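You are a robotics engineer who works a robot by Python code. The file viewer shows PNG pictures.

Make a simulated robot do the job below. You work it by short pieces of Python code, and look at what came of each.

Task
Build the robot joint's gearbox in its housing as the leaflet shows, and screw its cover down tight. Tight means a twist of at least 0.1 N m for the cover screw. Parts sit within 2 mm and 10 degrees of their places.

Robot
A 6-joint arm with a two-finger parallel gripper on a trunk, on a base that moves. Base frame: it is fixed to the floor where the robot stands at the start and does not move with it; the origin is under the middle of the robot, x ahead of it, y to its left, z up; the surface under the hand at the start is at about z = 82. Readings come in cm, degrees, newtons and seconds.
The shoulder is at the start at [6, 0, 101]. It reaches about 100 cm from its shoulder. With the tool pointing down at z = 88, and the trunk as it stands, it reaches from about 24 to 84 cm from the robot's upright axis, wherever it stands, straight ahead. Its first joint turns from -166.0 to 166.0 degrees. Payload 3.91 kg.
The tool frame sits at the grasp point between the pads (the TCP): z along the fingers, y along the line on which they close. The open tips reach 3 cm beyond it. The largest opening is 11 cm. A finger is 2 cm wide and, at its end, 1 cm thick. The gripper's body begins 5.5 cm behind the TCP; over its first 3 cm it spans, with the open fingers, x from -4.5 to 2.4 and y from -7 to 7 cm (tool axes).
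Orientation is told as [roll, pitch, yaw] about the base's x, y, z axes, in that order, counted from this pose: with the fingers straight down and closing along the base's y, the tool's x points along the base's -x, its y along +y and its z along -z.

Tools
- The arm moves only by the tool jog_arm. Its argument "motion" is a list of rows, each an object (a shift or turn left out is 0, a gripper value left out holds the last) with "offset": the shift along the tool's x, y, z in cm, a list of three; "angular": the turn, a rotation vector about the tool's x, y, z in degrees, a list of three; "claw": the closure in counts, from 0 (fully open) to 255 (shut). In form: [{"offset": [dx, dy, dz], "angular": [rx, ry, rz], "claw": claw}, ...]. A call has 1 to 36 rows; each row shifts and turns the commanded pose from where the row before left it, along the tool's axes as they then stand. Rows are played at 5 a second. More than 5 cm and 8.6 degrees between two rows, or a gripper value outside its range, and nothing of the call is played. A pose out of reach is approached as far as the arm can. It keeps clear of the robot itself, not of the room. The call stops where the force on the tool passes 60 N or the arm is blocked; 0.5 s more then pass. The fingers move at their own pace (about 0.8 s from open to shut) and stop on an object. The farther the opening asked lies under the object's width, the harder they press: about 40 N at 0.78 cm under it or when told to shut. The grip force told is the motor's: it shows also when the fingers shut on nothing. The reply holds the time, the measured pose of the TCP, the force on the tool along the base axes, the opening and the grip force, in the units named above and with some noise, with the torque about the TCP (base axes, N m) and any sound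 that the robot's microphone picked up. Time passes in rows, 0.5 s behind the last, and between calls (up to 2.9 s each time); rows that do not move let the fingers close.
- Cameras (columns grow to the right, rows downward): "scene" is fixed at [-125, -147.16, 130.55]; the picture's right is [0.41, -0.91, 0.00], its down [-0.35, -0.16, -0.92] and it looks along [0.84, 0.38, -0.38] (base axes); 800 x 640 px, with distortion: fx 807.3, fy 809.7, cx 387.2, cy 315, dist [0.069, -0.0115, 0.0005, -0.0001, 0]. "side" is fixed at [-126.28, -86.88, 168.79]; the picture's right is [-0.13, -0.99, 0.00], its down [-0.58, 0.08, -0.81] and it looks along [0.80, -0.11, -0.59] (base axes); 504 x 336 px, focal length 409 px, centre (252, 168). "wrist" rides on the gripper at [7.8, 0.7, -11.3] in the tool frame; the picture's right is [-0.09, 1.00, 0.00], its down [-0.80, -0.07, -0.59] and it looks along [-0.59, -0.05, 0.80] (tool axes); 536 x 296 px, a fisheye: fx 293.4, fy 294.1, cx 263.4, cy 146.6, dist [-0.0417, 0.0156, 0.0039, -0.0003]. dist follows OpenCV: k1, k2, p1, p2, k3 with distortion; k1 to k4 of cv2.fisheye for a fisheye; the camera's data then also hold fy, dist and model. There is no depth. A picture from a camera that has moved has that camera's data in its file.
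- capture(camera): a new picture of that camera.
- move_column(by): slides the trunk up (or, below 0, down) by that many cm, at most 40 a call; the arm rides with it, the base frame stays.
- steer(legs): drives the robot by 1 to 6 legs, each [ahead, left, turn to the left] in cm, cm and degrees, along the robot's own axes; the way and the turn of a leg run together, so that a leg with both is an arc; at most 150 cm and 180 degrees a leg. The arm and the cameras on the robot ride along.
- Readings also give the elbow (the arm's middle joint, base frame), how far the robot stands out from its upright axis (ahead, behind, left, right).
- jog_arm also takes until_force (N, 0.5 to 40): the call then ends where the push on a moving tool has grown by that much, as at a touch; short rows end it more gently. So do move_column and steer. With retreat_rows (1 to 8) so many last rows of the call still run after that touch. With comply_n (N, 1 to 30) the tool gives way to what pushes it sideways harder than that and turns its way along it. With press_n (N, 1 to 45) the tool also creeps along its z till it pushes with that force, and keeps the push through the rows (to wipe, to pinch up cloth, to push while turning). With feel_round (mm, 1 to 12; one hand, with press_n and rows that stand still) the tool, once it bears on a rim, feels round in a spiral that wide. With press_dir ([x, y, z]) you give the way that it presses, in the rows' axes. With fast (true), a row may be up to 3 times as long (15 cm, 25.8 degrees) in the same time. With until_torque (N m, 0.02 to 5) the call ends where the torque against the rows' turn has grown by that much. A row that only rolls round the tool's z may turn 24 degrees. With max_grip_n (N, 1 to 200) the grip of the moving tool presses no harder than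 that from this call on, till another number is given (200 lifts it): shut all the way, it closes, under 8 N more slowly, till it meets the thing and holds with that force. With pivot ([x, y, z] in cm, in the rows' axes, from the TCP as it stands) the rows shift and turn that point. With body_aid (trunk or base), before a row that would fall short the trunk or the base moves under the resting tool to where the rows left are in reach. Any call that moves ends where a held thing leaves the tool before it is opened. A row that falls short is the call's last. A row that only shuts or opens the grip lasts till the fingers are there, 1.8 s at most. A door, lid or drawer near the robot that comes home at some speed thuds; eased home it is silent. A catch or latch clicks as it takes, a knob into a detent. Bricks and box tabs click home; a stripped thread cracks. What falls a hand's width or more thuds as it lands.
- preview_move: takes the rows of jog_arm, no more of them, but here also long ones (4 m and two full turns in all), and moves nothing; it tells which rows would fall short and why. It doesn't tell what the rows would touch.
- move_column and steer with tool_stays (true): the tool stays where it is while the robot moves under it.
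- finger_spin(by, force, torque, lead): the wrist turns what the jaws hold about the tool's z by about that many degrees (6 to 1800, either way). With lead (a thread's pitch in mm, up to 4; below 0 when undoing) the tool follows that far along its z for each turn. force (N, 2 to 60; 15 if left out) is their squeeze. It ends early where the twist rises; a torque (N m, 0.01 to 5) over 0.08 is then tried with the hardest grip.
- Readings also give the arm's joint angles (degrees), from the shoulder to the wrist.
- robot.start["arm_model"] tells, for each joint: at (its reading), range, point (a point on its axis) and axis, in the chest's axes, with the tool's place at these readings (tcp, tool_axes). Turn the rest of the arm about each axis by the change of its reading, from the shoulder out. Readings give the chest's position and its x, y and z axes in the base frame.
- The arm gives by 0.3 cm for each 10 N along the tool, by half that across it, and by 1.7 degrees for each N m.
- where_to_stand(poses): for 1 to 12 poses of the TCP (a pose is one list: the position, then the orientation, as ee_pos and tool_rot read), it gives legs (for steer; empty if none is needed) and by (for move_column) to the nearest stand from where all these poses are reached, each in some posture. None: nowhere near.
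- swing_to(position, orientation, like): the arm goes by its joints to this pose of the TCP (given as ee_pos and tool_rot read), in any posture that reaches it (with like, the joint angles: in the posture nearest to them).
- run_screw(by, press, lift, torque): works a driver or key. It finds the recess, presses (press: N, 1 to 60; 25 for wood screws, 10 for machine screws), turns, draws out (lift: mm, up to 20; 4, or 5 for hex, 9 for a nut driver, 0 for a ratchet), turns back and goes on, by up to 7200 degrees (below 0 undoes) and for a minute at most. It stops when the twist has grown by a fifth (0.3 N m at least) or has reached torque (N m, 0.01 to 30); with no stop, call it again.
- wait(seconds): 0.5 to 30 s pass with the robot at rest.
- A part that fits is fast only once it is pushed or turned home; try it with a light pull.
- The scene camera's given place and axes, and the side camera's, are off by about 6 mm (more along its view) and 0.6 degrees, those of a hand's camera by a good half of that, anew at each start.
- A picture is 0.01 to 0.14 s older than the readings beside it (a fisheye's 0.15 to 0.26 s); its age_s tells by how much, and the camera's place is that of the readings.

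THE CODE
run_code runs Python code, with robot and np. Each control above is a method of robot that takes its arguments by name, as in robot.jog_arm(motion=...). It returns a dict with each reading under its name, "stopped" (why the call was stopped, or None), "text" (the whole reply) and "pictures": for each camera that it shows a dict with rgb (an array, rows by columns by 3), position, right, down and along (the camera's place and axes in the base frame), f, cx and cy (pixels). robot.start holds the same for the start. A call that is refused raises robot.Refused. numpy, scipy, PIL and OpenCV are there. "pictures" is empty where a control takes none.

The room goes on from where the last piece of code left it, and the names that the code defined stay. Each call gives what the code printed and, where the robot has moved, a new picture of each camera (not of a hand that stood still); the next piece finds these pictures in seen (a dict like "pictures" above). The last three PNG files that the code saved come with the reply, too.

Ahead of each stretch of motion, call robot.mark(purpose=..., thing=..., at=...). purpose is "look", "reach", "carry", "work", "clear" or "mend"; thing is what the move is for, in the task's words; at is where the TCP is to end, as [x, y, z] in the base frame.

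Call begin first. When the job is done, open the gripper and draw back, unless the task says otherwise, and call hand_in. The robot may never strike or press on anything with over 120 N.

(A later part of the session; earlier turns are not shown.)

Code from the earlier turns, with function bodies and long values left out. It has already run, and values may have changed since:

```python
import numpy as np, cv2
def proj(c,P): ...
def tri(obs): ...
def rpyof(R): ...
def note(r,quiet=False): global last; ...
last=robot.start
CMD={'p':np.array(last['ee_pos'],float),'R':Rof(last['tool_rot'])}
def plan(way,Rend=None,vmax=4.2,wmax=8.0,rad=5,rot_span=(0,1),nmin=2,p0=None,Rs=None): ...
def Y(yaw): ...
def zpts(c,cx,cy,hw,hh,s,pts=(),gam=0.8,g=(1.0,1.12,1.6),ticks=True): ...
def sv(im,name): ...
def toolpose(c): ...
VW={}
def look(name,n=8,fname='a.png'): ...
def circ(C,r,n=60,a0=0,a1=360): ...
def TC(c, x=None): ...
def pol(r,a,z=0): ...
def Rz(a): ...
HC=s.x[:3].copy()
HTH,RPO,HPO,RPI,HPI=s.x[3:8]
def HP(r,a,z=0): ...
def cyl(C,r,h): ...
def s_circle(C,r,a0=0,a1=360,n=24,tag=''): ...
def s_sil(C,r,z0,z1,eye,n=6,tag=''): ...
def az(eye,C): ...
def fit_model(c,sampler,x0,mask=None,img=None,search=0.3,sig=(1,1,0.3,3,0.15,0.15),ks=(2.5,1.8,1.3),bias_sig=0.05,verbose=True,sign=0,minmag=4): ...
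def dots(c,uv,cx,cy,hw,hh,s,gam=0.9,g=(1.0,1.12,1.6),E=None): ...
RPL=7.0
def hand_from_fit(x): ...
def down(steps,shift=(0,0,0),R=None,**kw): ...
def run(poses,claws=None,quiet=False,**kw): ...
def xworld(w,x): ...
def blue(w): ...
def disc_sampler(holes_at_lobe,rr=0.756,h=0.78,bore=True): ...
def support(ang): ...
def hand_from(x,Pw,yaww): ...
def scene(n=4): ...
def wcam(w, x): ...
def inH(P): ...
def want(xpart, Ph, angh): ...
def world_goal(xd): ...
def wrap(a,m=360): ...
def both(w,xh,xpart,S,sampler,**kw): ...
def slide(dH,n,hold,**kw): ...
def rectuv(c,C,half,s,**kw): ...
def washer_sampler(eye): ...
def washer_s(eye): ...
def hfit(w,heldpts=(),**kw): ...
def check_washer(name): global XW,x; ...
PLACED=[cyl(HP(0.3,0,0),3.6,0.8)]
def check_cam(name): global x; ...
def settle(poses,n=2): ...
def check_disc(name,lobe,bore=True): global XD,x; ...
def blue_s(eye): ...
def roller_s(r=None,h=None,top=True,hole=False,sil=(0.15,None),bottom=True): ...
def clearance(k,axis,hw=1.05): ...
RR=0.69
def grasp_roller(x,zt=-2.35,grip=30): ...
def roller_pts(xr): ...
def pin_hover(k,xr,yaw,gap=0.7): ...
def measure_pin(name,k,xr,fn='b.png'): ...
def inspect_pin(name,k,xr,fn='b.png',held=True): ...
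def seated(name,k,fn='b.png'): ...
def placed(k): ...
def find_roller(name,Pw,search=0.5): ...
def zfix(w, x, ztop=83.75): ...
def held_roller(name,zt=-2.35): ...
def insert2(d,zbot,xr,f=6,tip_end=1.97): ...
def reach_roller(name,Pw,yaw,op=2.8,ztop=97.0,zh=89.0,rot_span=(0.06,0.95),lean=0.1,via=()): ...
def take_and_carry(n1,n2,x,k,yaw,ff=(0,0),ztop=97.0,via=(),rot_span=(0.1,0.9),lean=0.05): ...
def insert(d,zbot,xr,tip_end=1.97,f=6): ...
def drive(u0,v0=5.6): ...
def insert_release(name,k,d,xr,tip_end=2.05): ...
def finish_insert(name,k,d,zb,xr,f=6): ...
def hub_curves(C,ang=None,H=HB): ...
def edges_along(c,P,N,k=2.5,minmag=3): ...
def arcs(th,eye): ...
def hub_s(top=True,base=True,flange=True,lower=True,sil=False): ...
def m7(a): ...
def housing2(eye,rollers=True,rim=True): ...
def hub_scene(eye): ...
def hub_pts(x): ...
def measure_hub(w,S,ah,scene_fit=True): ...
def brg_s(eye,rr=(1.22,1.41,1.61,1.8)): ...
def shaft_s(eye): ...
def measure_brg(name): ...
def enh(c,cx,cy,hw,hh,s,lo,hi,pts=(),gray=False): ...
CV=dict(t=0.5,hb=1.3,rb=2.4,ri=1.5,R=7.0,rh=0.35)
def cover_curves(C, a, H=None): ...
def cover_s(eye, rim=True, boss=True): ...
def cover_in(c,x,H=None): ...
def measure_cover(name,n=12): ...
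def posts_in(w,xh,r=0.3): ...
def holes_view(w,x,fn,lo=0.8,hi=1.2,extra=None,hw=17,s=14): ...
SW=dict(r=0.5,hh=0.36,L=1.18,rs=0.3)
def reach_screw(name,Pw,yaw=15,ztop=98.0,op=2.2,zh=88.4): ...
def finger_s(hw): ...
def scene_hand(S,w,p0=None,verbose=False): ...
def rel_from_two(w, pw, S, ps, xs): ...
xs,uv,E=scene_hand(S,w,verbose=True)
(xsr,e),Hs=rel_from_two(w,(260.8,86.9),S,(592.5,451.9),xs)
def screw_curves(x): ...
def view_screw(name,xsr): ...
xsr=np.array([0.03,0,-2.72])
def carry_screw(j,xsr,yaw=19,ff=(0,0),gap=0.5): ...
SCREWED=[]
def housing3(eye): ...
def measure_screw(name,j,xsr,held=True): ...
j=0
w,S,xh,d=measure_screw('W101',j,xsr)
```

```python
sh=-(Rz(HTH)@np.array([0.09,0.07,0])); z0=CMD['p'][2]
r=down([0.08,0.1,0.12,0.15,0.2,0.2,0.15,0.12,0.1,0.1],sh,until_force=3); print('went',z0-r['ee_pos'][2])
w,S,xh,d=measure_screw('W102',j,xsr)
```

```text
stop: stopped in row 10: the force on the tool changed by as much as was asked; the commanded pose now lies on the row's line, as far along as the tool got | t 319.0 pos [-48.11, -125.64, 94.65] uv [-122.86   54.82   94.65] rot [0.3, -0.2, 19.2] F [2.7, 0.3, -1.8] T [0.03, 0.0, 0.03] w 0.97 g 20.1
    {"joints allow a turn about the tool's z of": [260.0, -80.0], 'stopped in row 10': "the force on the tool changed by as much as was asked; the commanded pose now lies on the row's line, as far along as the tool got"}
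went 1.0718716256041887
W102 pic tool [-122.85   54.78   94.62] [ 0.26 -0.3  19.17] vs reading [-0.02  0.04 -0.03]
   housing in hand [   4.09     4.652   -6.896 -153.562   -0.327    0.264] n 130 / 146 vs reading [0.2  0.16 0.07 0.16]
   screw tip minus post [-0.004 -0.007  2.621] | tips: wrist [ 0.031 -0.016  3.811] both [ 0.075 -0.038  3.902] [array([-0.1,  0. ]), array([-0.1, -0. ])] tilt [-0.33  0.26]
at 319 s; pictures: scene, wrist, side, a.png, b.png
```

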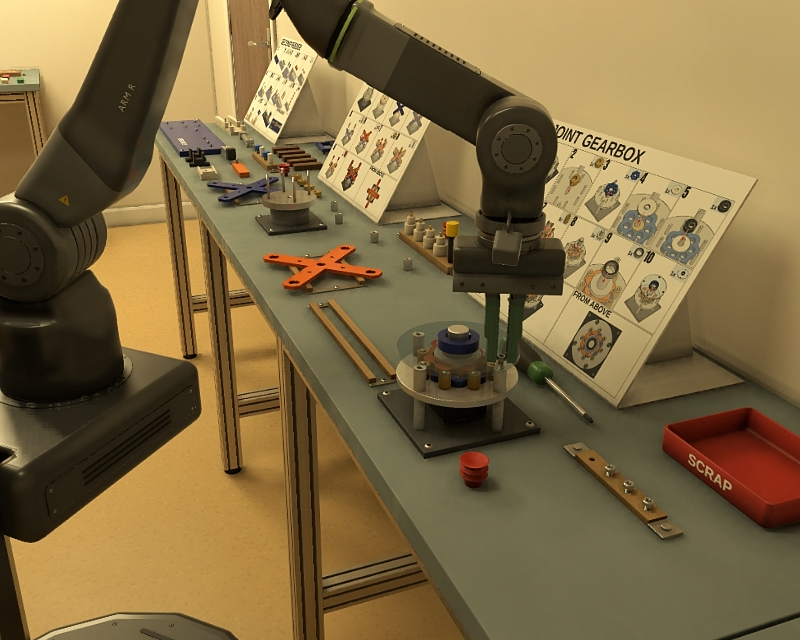

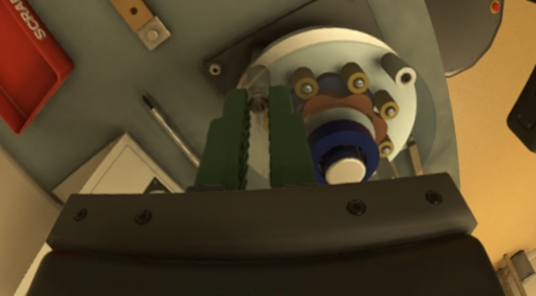

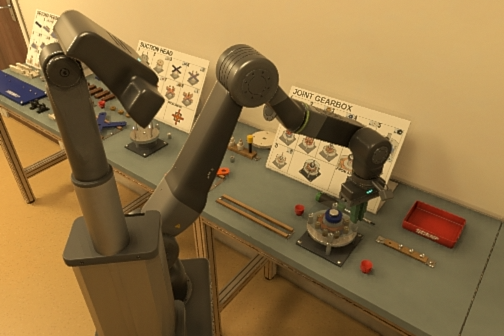

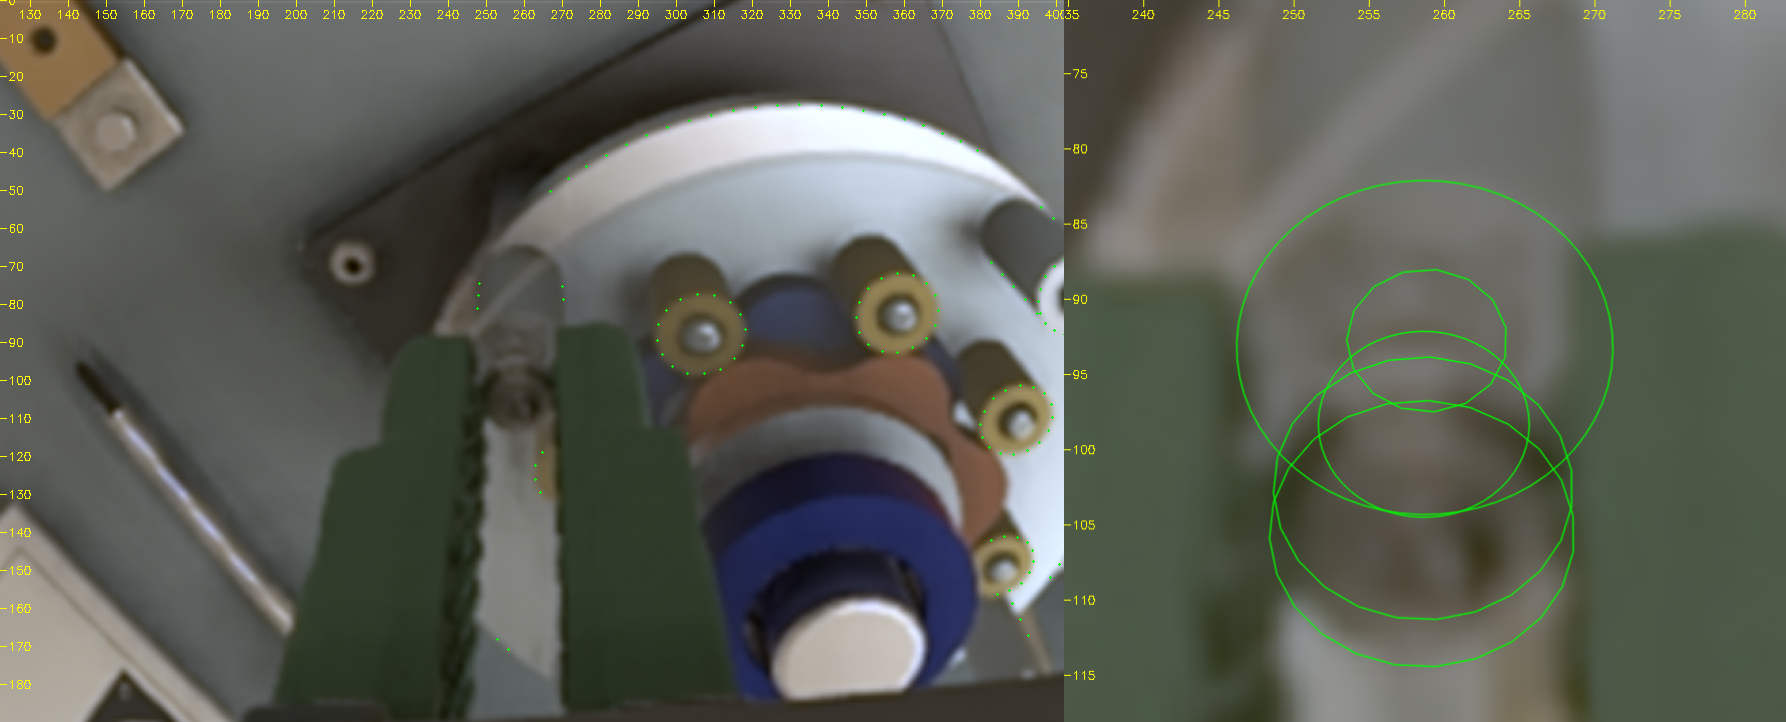

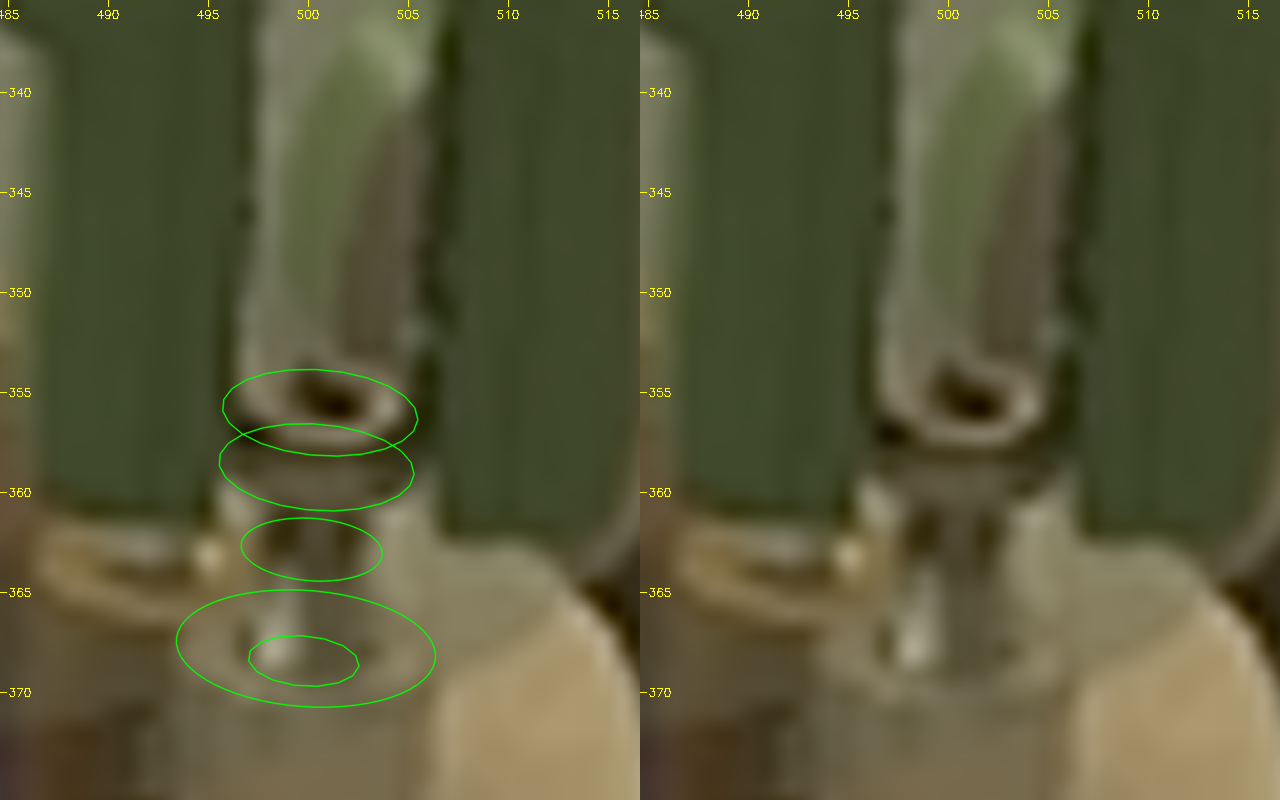

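```python
robot.mark(purpose='work',thing='cover screw',at=[float(CMD['p'][0]),float(CMD['p'][1]),float(CMD['p'][2]-0.5)])
down([0.07],np.array([0.05,0.015,0]))
S0=S
r=note(robot.finger_spin(by=360,force=15,lead=1.0)); print(r['text'])
CMD['p']=np.array(r['ee_pos']); CMD['R']=Y(r['tool_rot'][2])
def view_post(j,fn='b.png',hs=(3.3,3.73)):
    S=scene(12); C=lambda z:HP(6.2,22.5+90*j,z); c=proj(S,C(3.9))
    sv(np.hstack([zpts(S,c[0],c[1],18,18,20,[proj(S,circ(C(z),0.55)) for z in hs],g=(1,1,1),gam=0.75),zpts(S,c[0],c[1],18,18,20,[],g=(1,1,1),gam=0.75)]),fn); return S
S=view_post(j); w=look('W103',8,'a.png')
```

```text
stop: None | t 319.2 pos [-48.1, -125.63, 94.65] uv [-122.85   54.82   94.65] rot [0.1, -0.2, 19.2] F [-1.7, -1.7, 0.9] T [0.04, 0.04, -0.02] w 0.97 g 20.9
    {"joints allow a turn about the tool's z of": [260.0, -80.0]}
   err vs cmd [-0.04 -0.    0.07] rot [ 0.1 -0.2  0. ]
stop: None | t 335.8 pos [-48.21, -125.68, 94.38] uv [-122.96   54.78   94.38] rot [0.2, 0.1, -160.8] F [0.2, -0.1, 0.1] T [0.0, 0.0, 0.0] w 1.79 g 0.1
time_s: 335.8
ee_pos: [-48.21, -125.68, 94.38]
tool_rot: [0.2, 0.1, -160.8]
ft_force: [0.2, -0.1, 0.1]
mean force: [0.42, -0.06, -0.15]
torque: [0.0, 0.0, 0.0]
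width: 1.79
gripper_force: 0.1
joint angles: [72.5, 41.7, 0.0, 76.4, 0.0, 61.7, 88.2]
elbow: [-50.74, -95.29, 136.82]
trunk travel left (down, up): [-42.5, 11.5]
robot x, y, heading: [-64.64, -71.67, -0.2]
stands out: [28.0, 28.0, 28.0, 60.0]
chest position: [-64.2, -71.86, 101.01]
chest axes: [[1.0, -0.0022, 0.0], [0.0022, 1.0, 0.0019], [0.0, -0.0019, 1.0]]
fingers rolled: 360.0
strokes: 3
W103 pic tool [-122.87   54.82   94.56] [   0.08   -0.02 -160.83] vs reading [0.09 0.03 0.18]
at 336 s; pictures: scene, wrist, side, b.png, a.png
```

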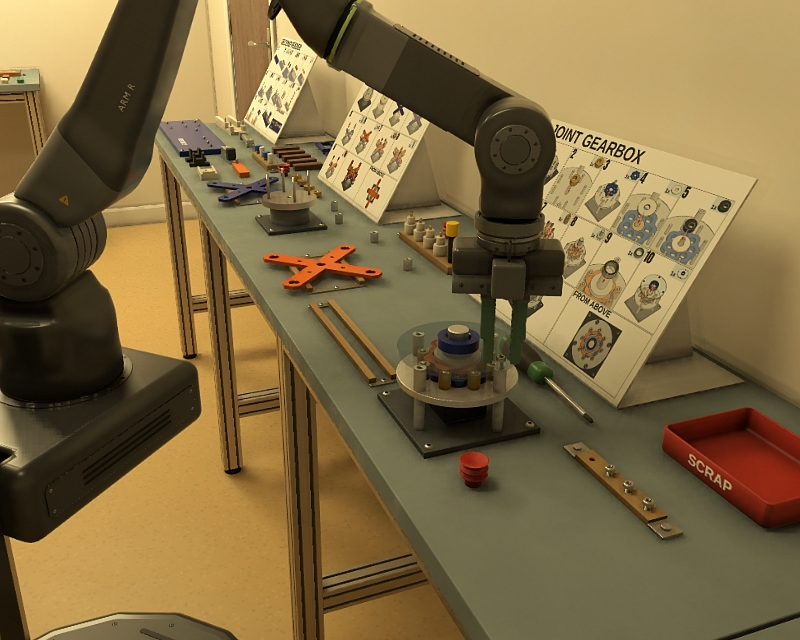

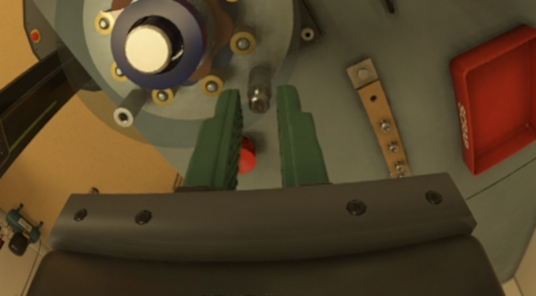

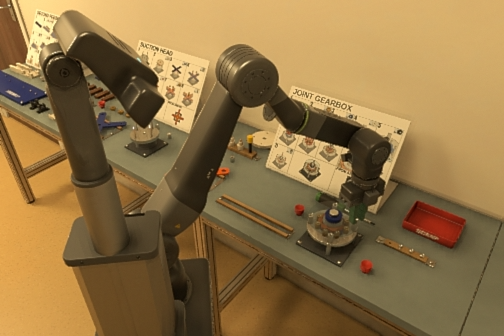

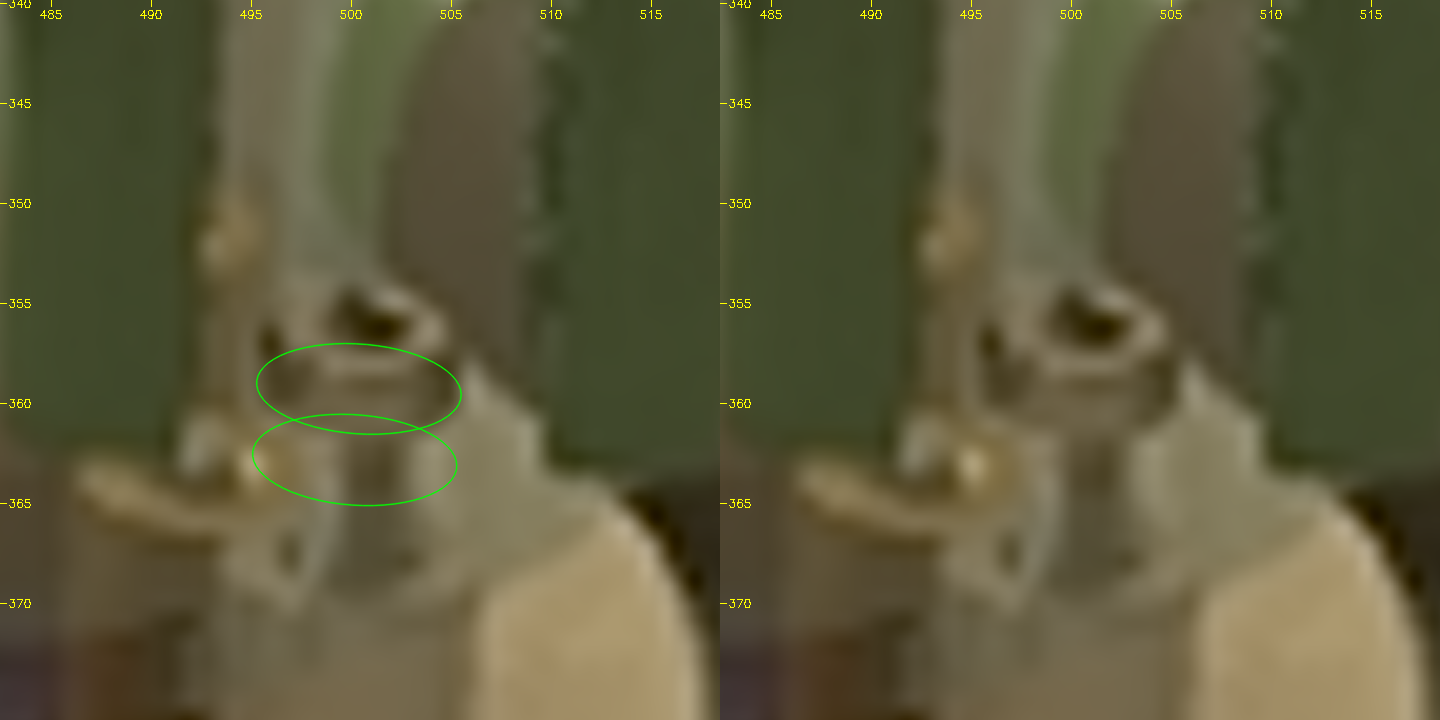

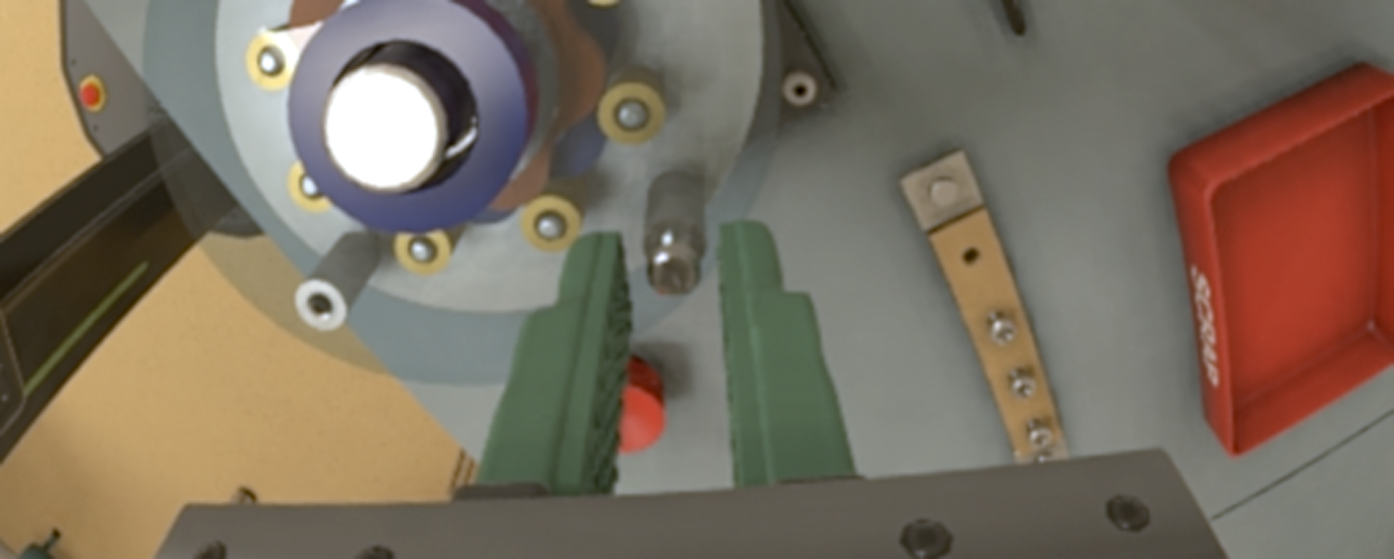

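```python
SCREWED.append(0)
def tips_height(name,j):
    w=look(name,10,None); S=scene(12)
    xh,uvh=hfit(w,[],sampler=housing3); p,Hw=hand_from_fit(xh); cw=wcam(w,xh); C=pol(6.2,22.5+90*j)
    xs,uv,E=scene_hand(S,w,p); q=[0,0,-3.04]; Pb,e=tri([(cw,proj(cw,p+Hw@q)),(S,proj(S,xs[:3]+q))])
    # scene alone, taking the hand to stand on the post's axis
    zz=np.linspace(2.8,5,221); v=proj(S,np.array([HP(6.2,22.5+90*j,z) for z in zz])); t=proj(S,xs[:3]+q); i=np.argmin(abs(v[:,1]-t[1]))
    print('   tips: wrist',inH(p+Hw@q)-C,'both',inH(Pb)-C,e,'scene on axis',zz[i].round(2),'side px',(t-v[i])[0].round(2),'reading',round(last['ee_pos'][2]-HC[2]-3.04,2))
    c=proj(S,HP(6.2,22.5+90*j,3.9)); sv(dots(S,uv,c[0],c[1]-4,22,22,18,g=(1,1,1),E=E),'b.png'); return w,S
w,S=tips_height('W103',0)
```

```text
W103 pic tool [-122.87   54.82   94.56] [   0.08   -0.02 -160.83] vs reading [0.09 0.03 0.18]
   housing in hand [-4.074 -4.643 -6.757 26.336  0.054 -0.027] n 131 / 139 vs reading [-0.15 -0.06  0.1   0.06]
   tips: wrist [-0.014 -0.017  3.711] both [0.003 0.001 3.701] [array([ 0.4, -0. ]), array([-0.2, -0.1])] scene on axis 3.69 side px 0.25 reading 3.65
at 336 s; pictures: b.png
```

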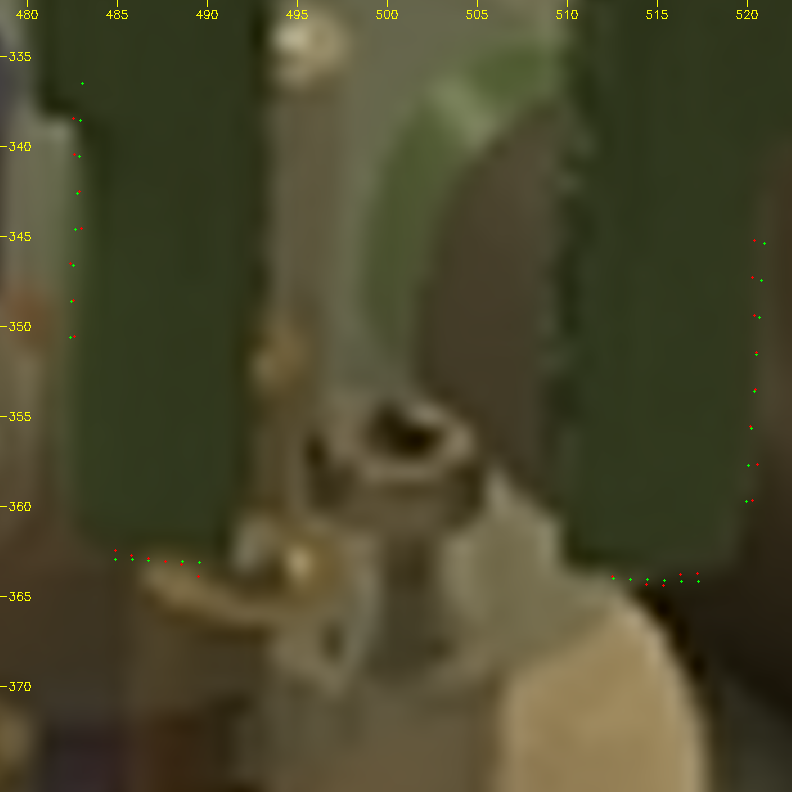

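```python
def spin(**kw):
    r=note(robot.finger_spin(**kw)); print({k:v for k,v in r.items() if k not in ('text','time_s','ee_pos','tool_rot','ft_force','torque','width','gripper_force','joint angles','elbow','trunk travel left (down, up)','robot x, y, heading','stands out','chest position','chest axes','pictures')})
    CMD['p']=np.array(r['ee_pos']); CMD['R']=Y(r['tool_rot'][2]); return r
r=spin(by=1800,force=15,lead=0.75,torque=0.2); print(r['text'])
S=view_post(j,'a.png'); w,S=tips_height('W104',0)
```

```text
stop: None | t 400.2 pos [-48.15, -125.77, 94.43] uv [-122.98   54.89   94.43] rot [0.3, 0.2, 138.1] F [-0.3, -0.7, -0.3] T [-0.01, -0.01, 0.02] w 1.71 g 0.1
{'stopped': None, 'mean force': [0.36, -0.11, -0.27], 'fingers rolled': 1140.0, 'strokes': 7}
time_s: 400.2
ee_pos: [-48.15, -125.77, 94.43]
tool_rot: [0.3, 0.2, 138.1]
ft_force: [-0.3, -0.7, -0.3]
mean force: [0.36, -0.11, -0.27]
torque: [-0.01, -0.01, 0.02]
width: 1.71
gripper_force: 0.1
joint angles: [72.4, 41.7, 0.0, 76.6, -0.3, 61.3, 149.5]
elbow: [-50.6, -95.42, 136.28]
trunk travel left (down, up): [-42.5, 11.5]
robot x, y, heading: [-64.64, -71.67, -0.2]
stands out: [28.0, 28.0, 28.0, 62.2]
chest position: [-64.19, -71.86, 101.01]
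chest axes: [[1.0, -0.0022, 0.0], [0.0022, 1.0, 0.0019], [0.0, -0.0019, 1.0]]
fingers rolled: 1140.0
strokes: 7
W104 pic tool [-122.98   54.86   94.44] [  0.33   0.08 137.98] vs reading [-0.02  0.02  0.01]
   housing in hand [ 2.189 -5.887 -6.606 87.397 -0.5   -0.055] n 173 / 185 vs reading [ 0.03 -0.1   0.11 -0.07]
   tips: wrist [0.023 0.076 3.62 ] both [0.016 0.02  3.525] [array([-0.1,  0.1]), array([ 0., -0.])] scene on axis 3.52 side px 0.19 reading 3.7
at 400 s; pictures: scene, wrist, side, a.png, b.png
```

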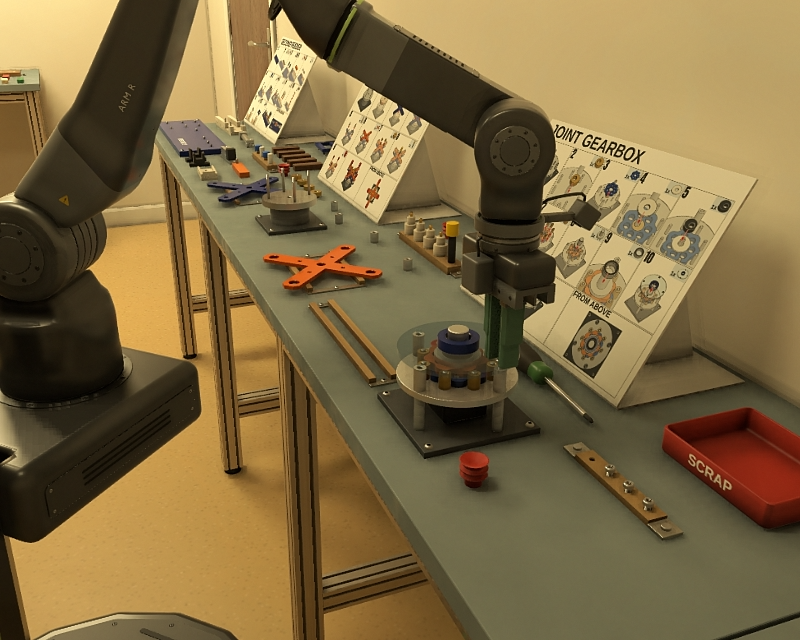

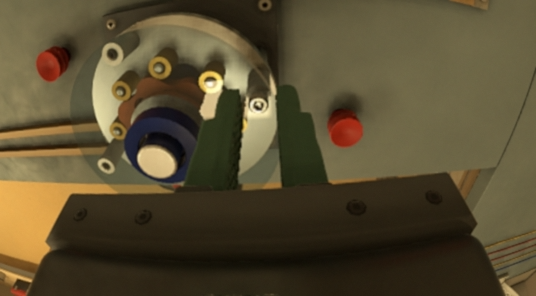

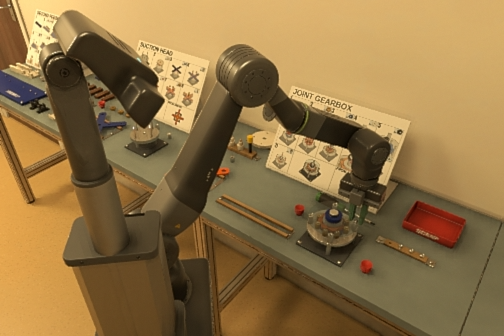

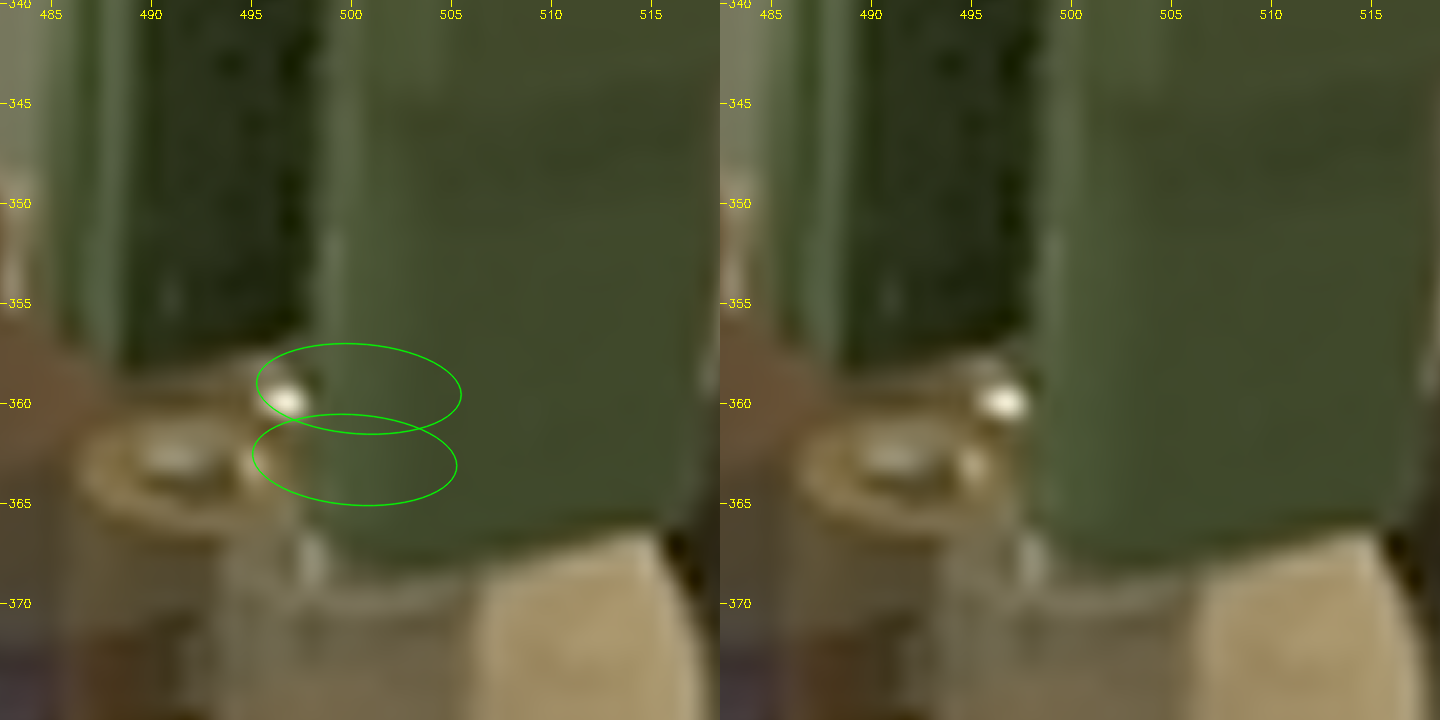

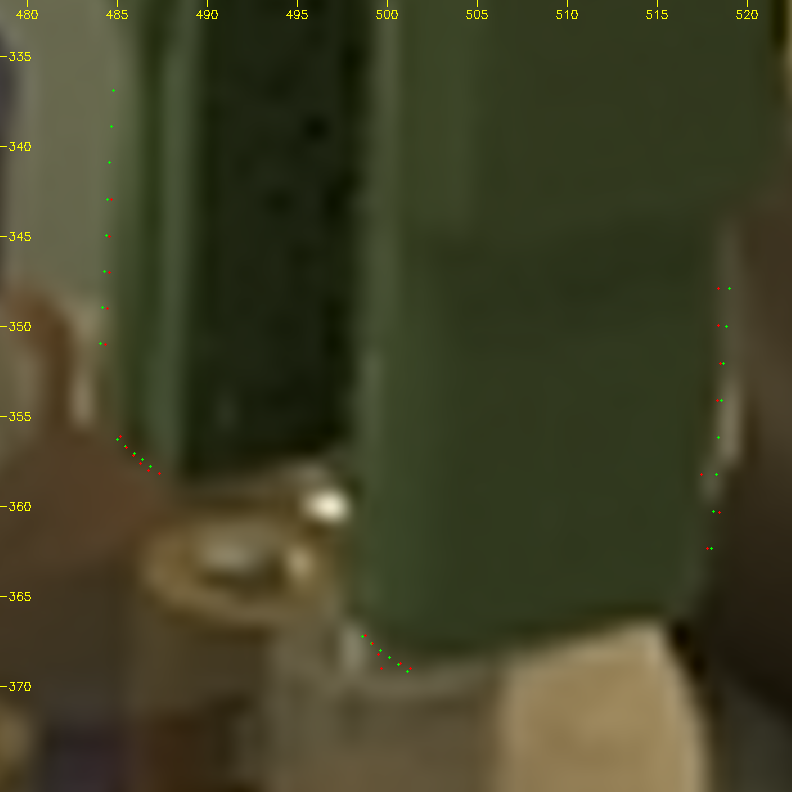

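```python
CMD['R']=Y(138.05-360)
down([0.12])
r=spin(by=900,force=15,lead=0.75,torque=0.2); print(r['text'])
S=view_post(j,'a.png'); w,S=tips_height('W105',0)
```

```text
stop: None | t 400.8 pos [-48.2, -125.86, 94.24] uv [-123.08   54.91   94.24] rot [0.3, 0.2, 138.1] F [-1.5, -0.2, -0.4] T [0.01, -0.04, -0.01] w 1.71 g 0.0
    {"joints allow a turn about the tool's z of": [20.0, -320.0]}
   err vs cmd [-0.05 -0.09 -0.07] rot [0.3  0.2  0.05]
stop: it turns too hard, or the strokes slip, at about 0.13 N m | t 454.1 pos [-48.24, -125.66, 94.31] uv [-122.97   54.74   94.31] rot [0.1, 0.0, -117.5] F [0.9, 0.3, -0.5] T [0.0, 0.04, -0.02] w 1.7 g 0.0
{'stopped': 'it turns too hard, or the strokes slip, at about 0.13 N m', 'mean force': [0.08, -0.22, -0.14], 'fingers rolled': 396.0, 'strokes': 6}
time_s: 454.1
ee_pos: [-48.24, -125.66, 94.31]
tool_rot: [0.1, 0.0, -117.5]
ft_force: [0.9, 0.3, -0.5]
mean force: [0.08, -0.22, -0.14]
torque: [0.0, 0.04, -0.02]
width: 1.7
gripper_force: 0.0
joint angles: [72.5, 41.8, 0.0, 76.7, 0.0, 61.3, 44.9]
elbow: [-50.57, -95.34, 136.26]
trunk travel left (down, up): [-42.5, 11.5]
robot x, y, heading: [-64.64, -71.67, -0.2]
stands out: [28.0, 28.0, 28.0, 58.6]
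chest position: [-64.19, -71.86, 101.01]
chest axes: [[1.0, -0.0022, 0.0], [0.0022, 1.0, 0.0019], [0.0, -0.0019, 1.0]]
fingers rolled: 396.0
strokes: 6
stopped: it turns too hard, or the strokes slip, at about 0.13 N m
W105 pic tool [-122.86   54.73   94.25] [   0.03   -0.07 -117.54] vs reading [ 0.06  0.08 -0.06]
   housing in hand [ -6.023  -0.557  -6.489 -16.867  -0.025   0.143] n 109 / 122 vs reading [-0.06  0.    0.06  0.15]
   tips: wrist [-0.133 -0.096  3.464] both [-0.115 -0.062  3.464] [array([0.6, 0.4]), array([-0.3,  0. ])] scene on axis 3.51 side px -0.7 reading 3.58
at 454 s; pictures: scene, wrist, side, a.png, b.png
```

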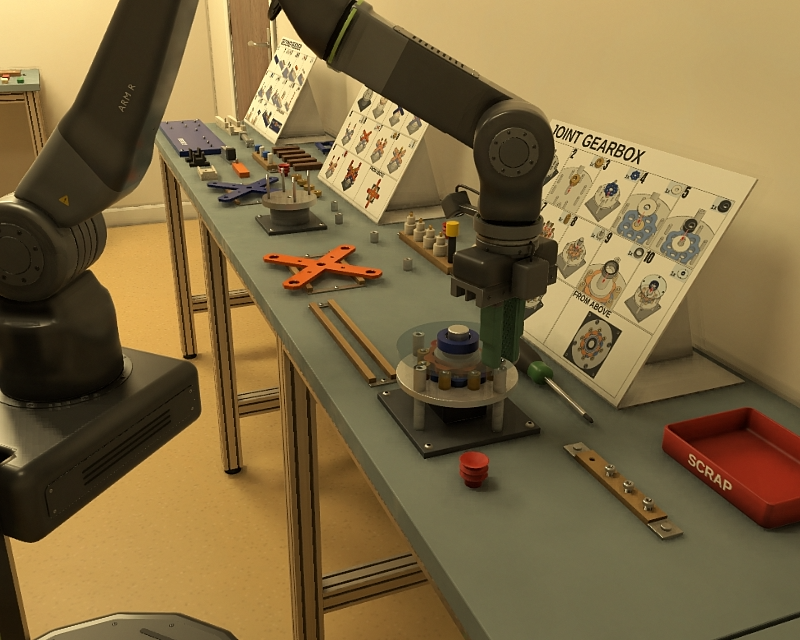

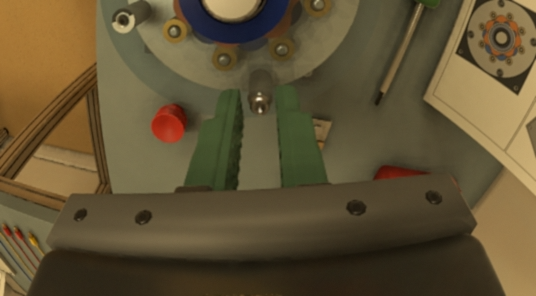

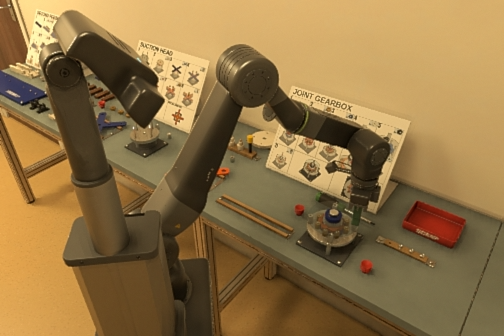

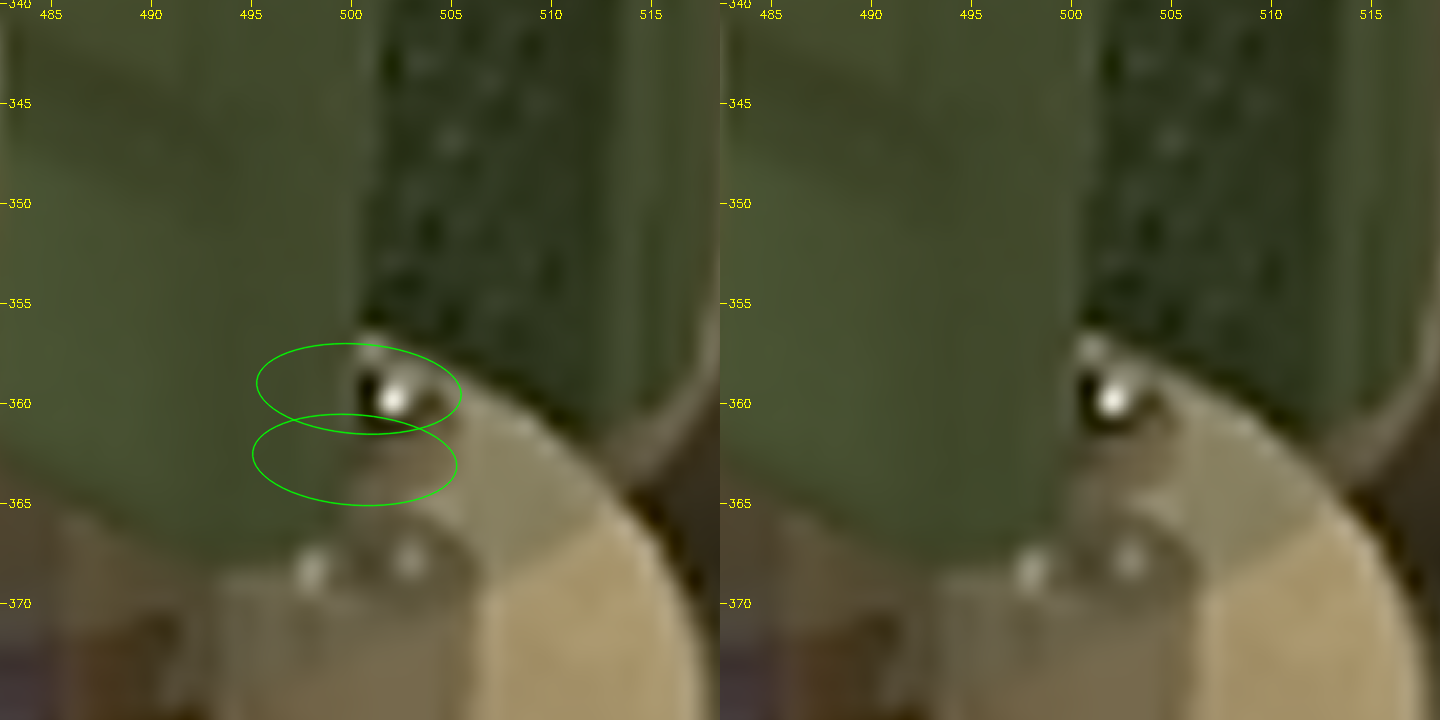

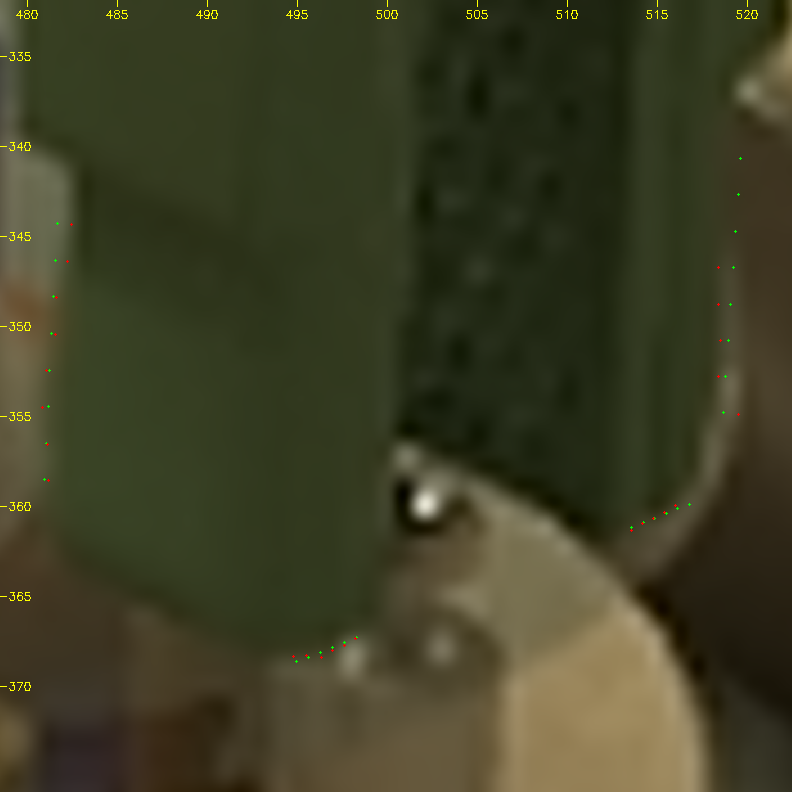

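```python
down([0.08],Rz(HTH)@np.array([0.1,0.06,0]),max_grip_n=200)
r=spin(by=120,force=40,lead=0.75,torque=0.2); print(r['text'])
S=view_post(j,'a.png'); w,S=tips_height('W106',0)
```

```text
stop: None | t 454.5 pos [-48.15, -125.65, 94.14] uv [-122.9    54.8    94.14] rot [0.1, 0.0, -117.5] F [-0.1, -0.2, 1.1] T [0.01, 0.02, 0.01] w 1.7 g 0.1
    {"joints allow a turn about the tool's z of": [120.0, -210.0]}
   err vs cmd [ 0.12  0.12 -0.09] rot [ 0.1  0.  -0. ]
stop: None | t 469.6 pos [-48.21, -125.68, 94.17] uv [-122.96   54.78   94.17] rot [-0.1, -0.1, -117.8] F [0.3, 0.2, 1.1] T [0.0, -0.02, 0.01] w 1.71 g 0.0
{'stopped': None, 'mean force': [0.45, 0.22, -0.17], 'fingers rolled': 120.0, 'strokes': 3}
time_s: 469.6
ee_pos: [-48.21, -125.68, 94.17]
tool_rot: [-0.1, -0.1, -117.8]
ft_force: [0.3, 0.2, 1.1]
mean force: [0.45, 0.22, -0.17]
torque: [0.0, -0.02, 0.01]
width: 1.71
gripper_force: 0.0
joint angles: [72.4, 41.9, 0.0, 76.5, -0.2, 61.5, 45.3]
elbow: [-50.75, -95.68, 136.49]
trunk travel left (down, up): [-42.5, 11.5]
robot x, y, heading: [-64.64, -71.67, -0.2]
stands out: [28.0, 28.0, 28.0, 58.7]
chest position: [-64.2, -71.86, 101.01]
chest axes: [[1.0, -0.0022, 0.0], [0.0022, 1.0, 0.0019], [0.0, -0.0019, 1.0]]
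fingers rolled: 120.0
strokes: 3
W106 pic tool [-122.9    54.69   94.45] [  -0.19   -0.1  -117.84] vs reading [-0.02  0.11  0.28]
   housing in hand [ -6.14   -0.566  -6.499 -16.634   0.222   0.28 ] n 112 / 127 vs reading [-0.15 -0.05  0.25  0.08]
   tips: wrist [-0.027 -0.065  3.486] both [-0.018 -0.085  3.446] [array([-0.4, -0.3]), array([ 0.2, -0.1])] scene on axis 3.43 side px -0.99 reading 3.44
at 470 s; pictures: scene, wrist, side, a.png, b.png
```

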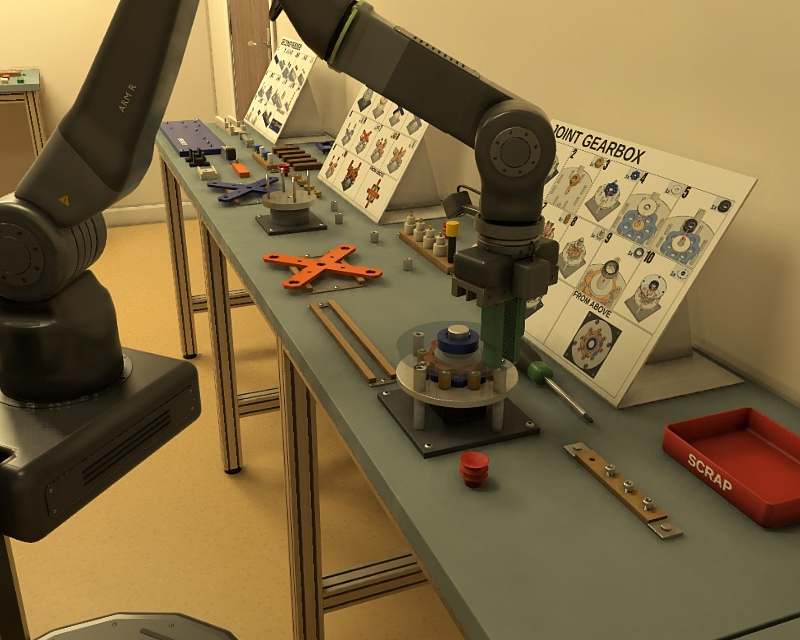

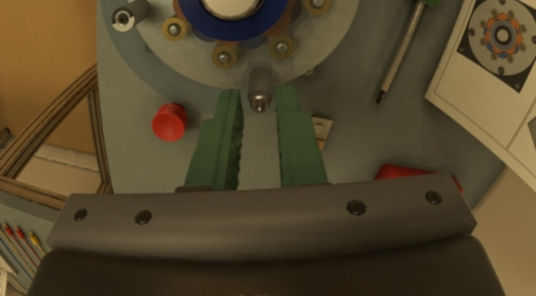

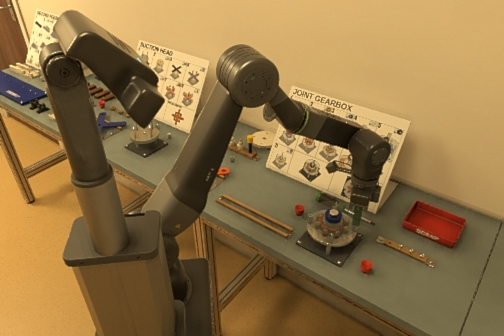

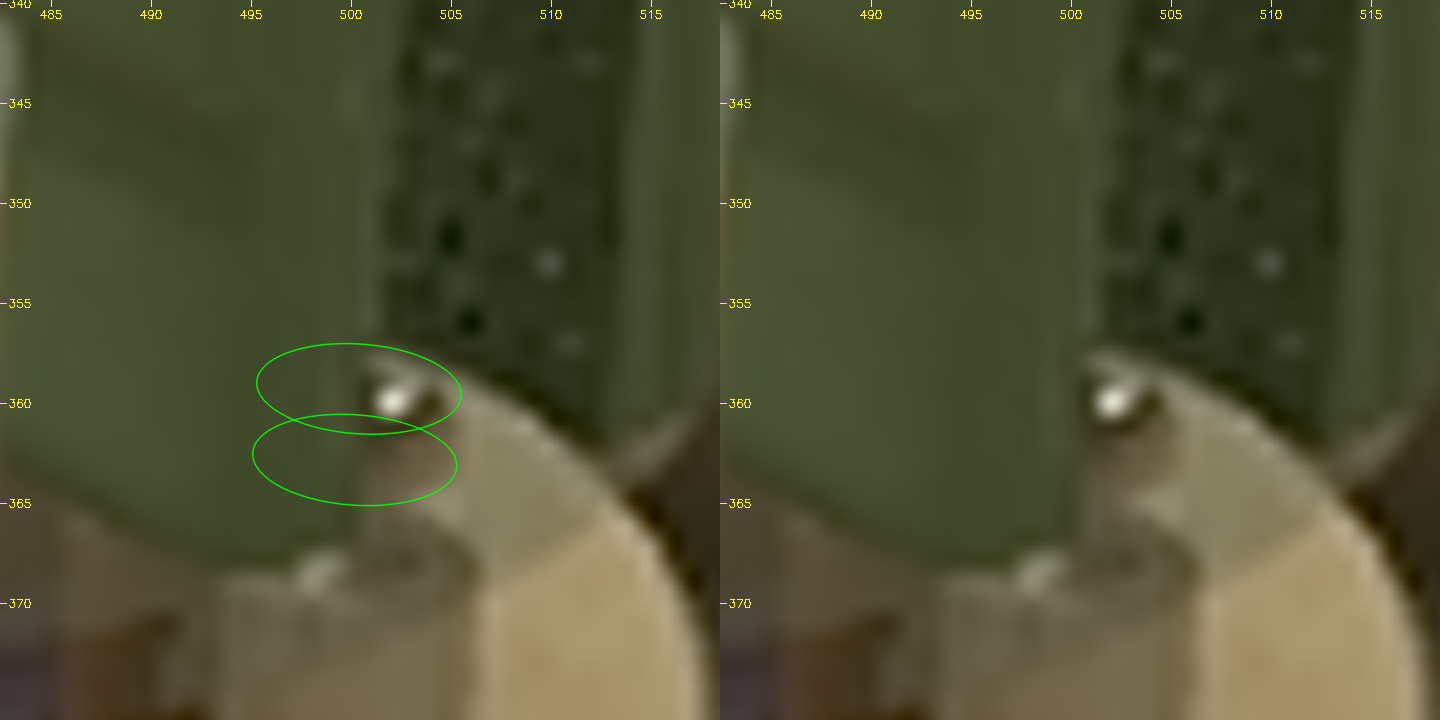

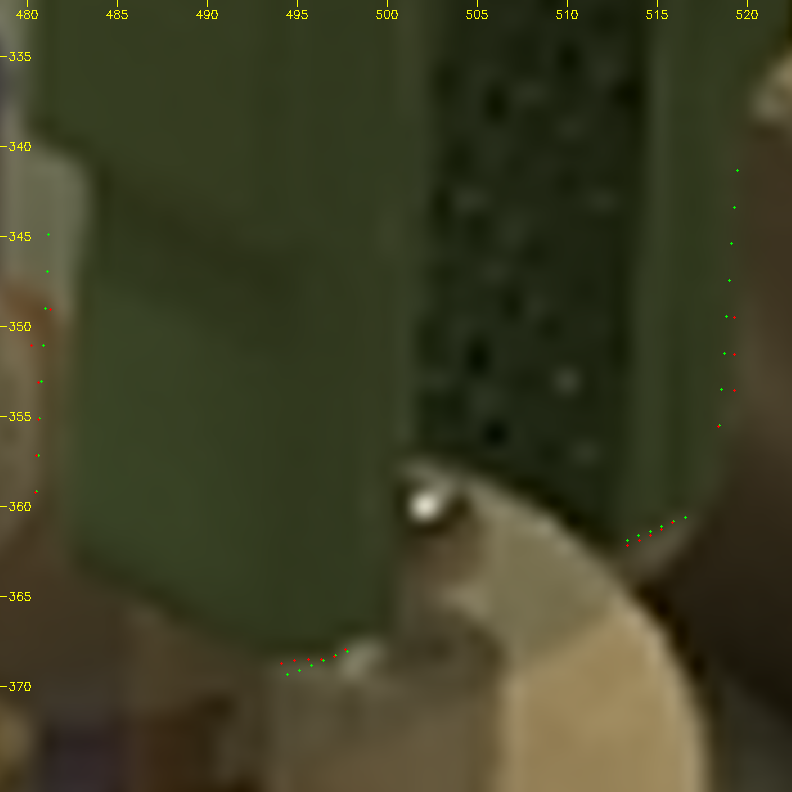

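```python
w=look('W106b',24,None)
sv(np.hstack([zpts(VW[n],260,102,18,18,16,gam=0.7) for n in ('W104','W105','W106b')]),'a.png')
```

```text
W106b pic tool [-122.9    54.69   94.45] [  -0.19   -0.1  -117.84] vs reading [-0.02  0.11  0.28]
at 470 s; pictures: a.png
```

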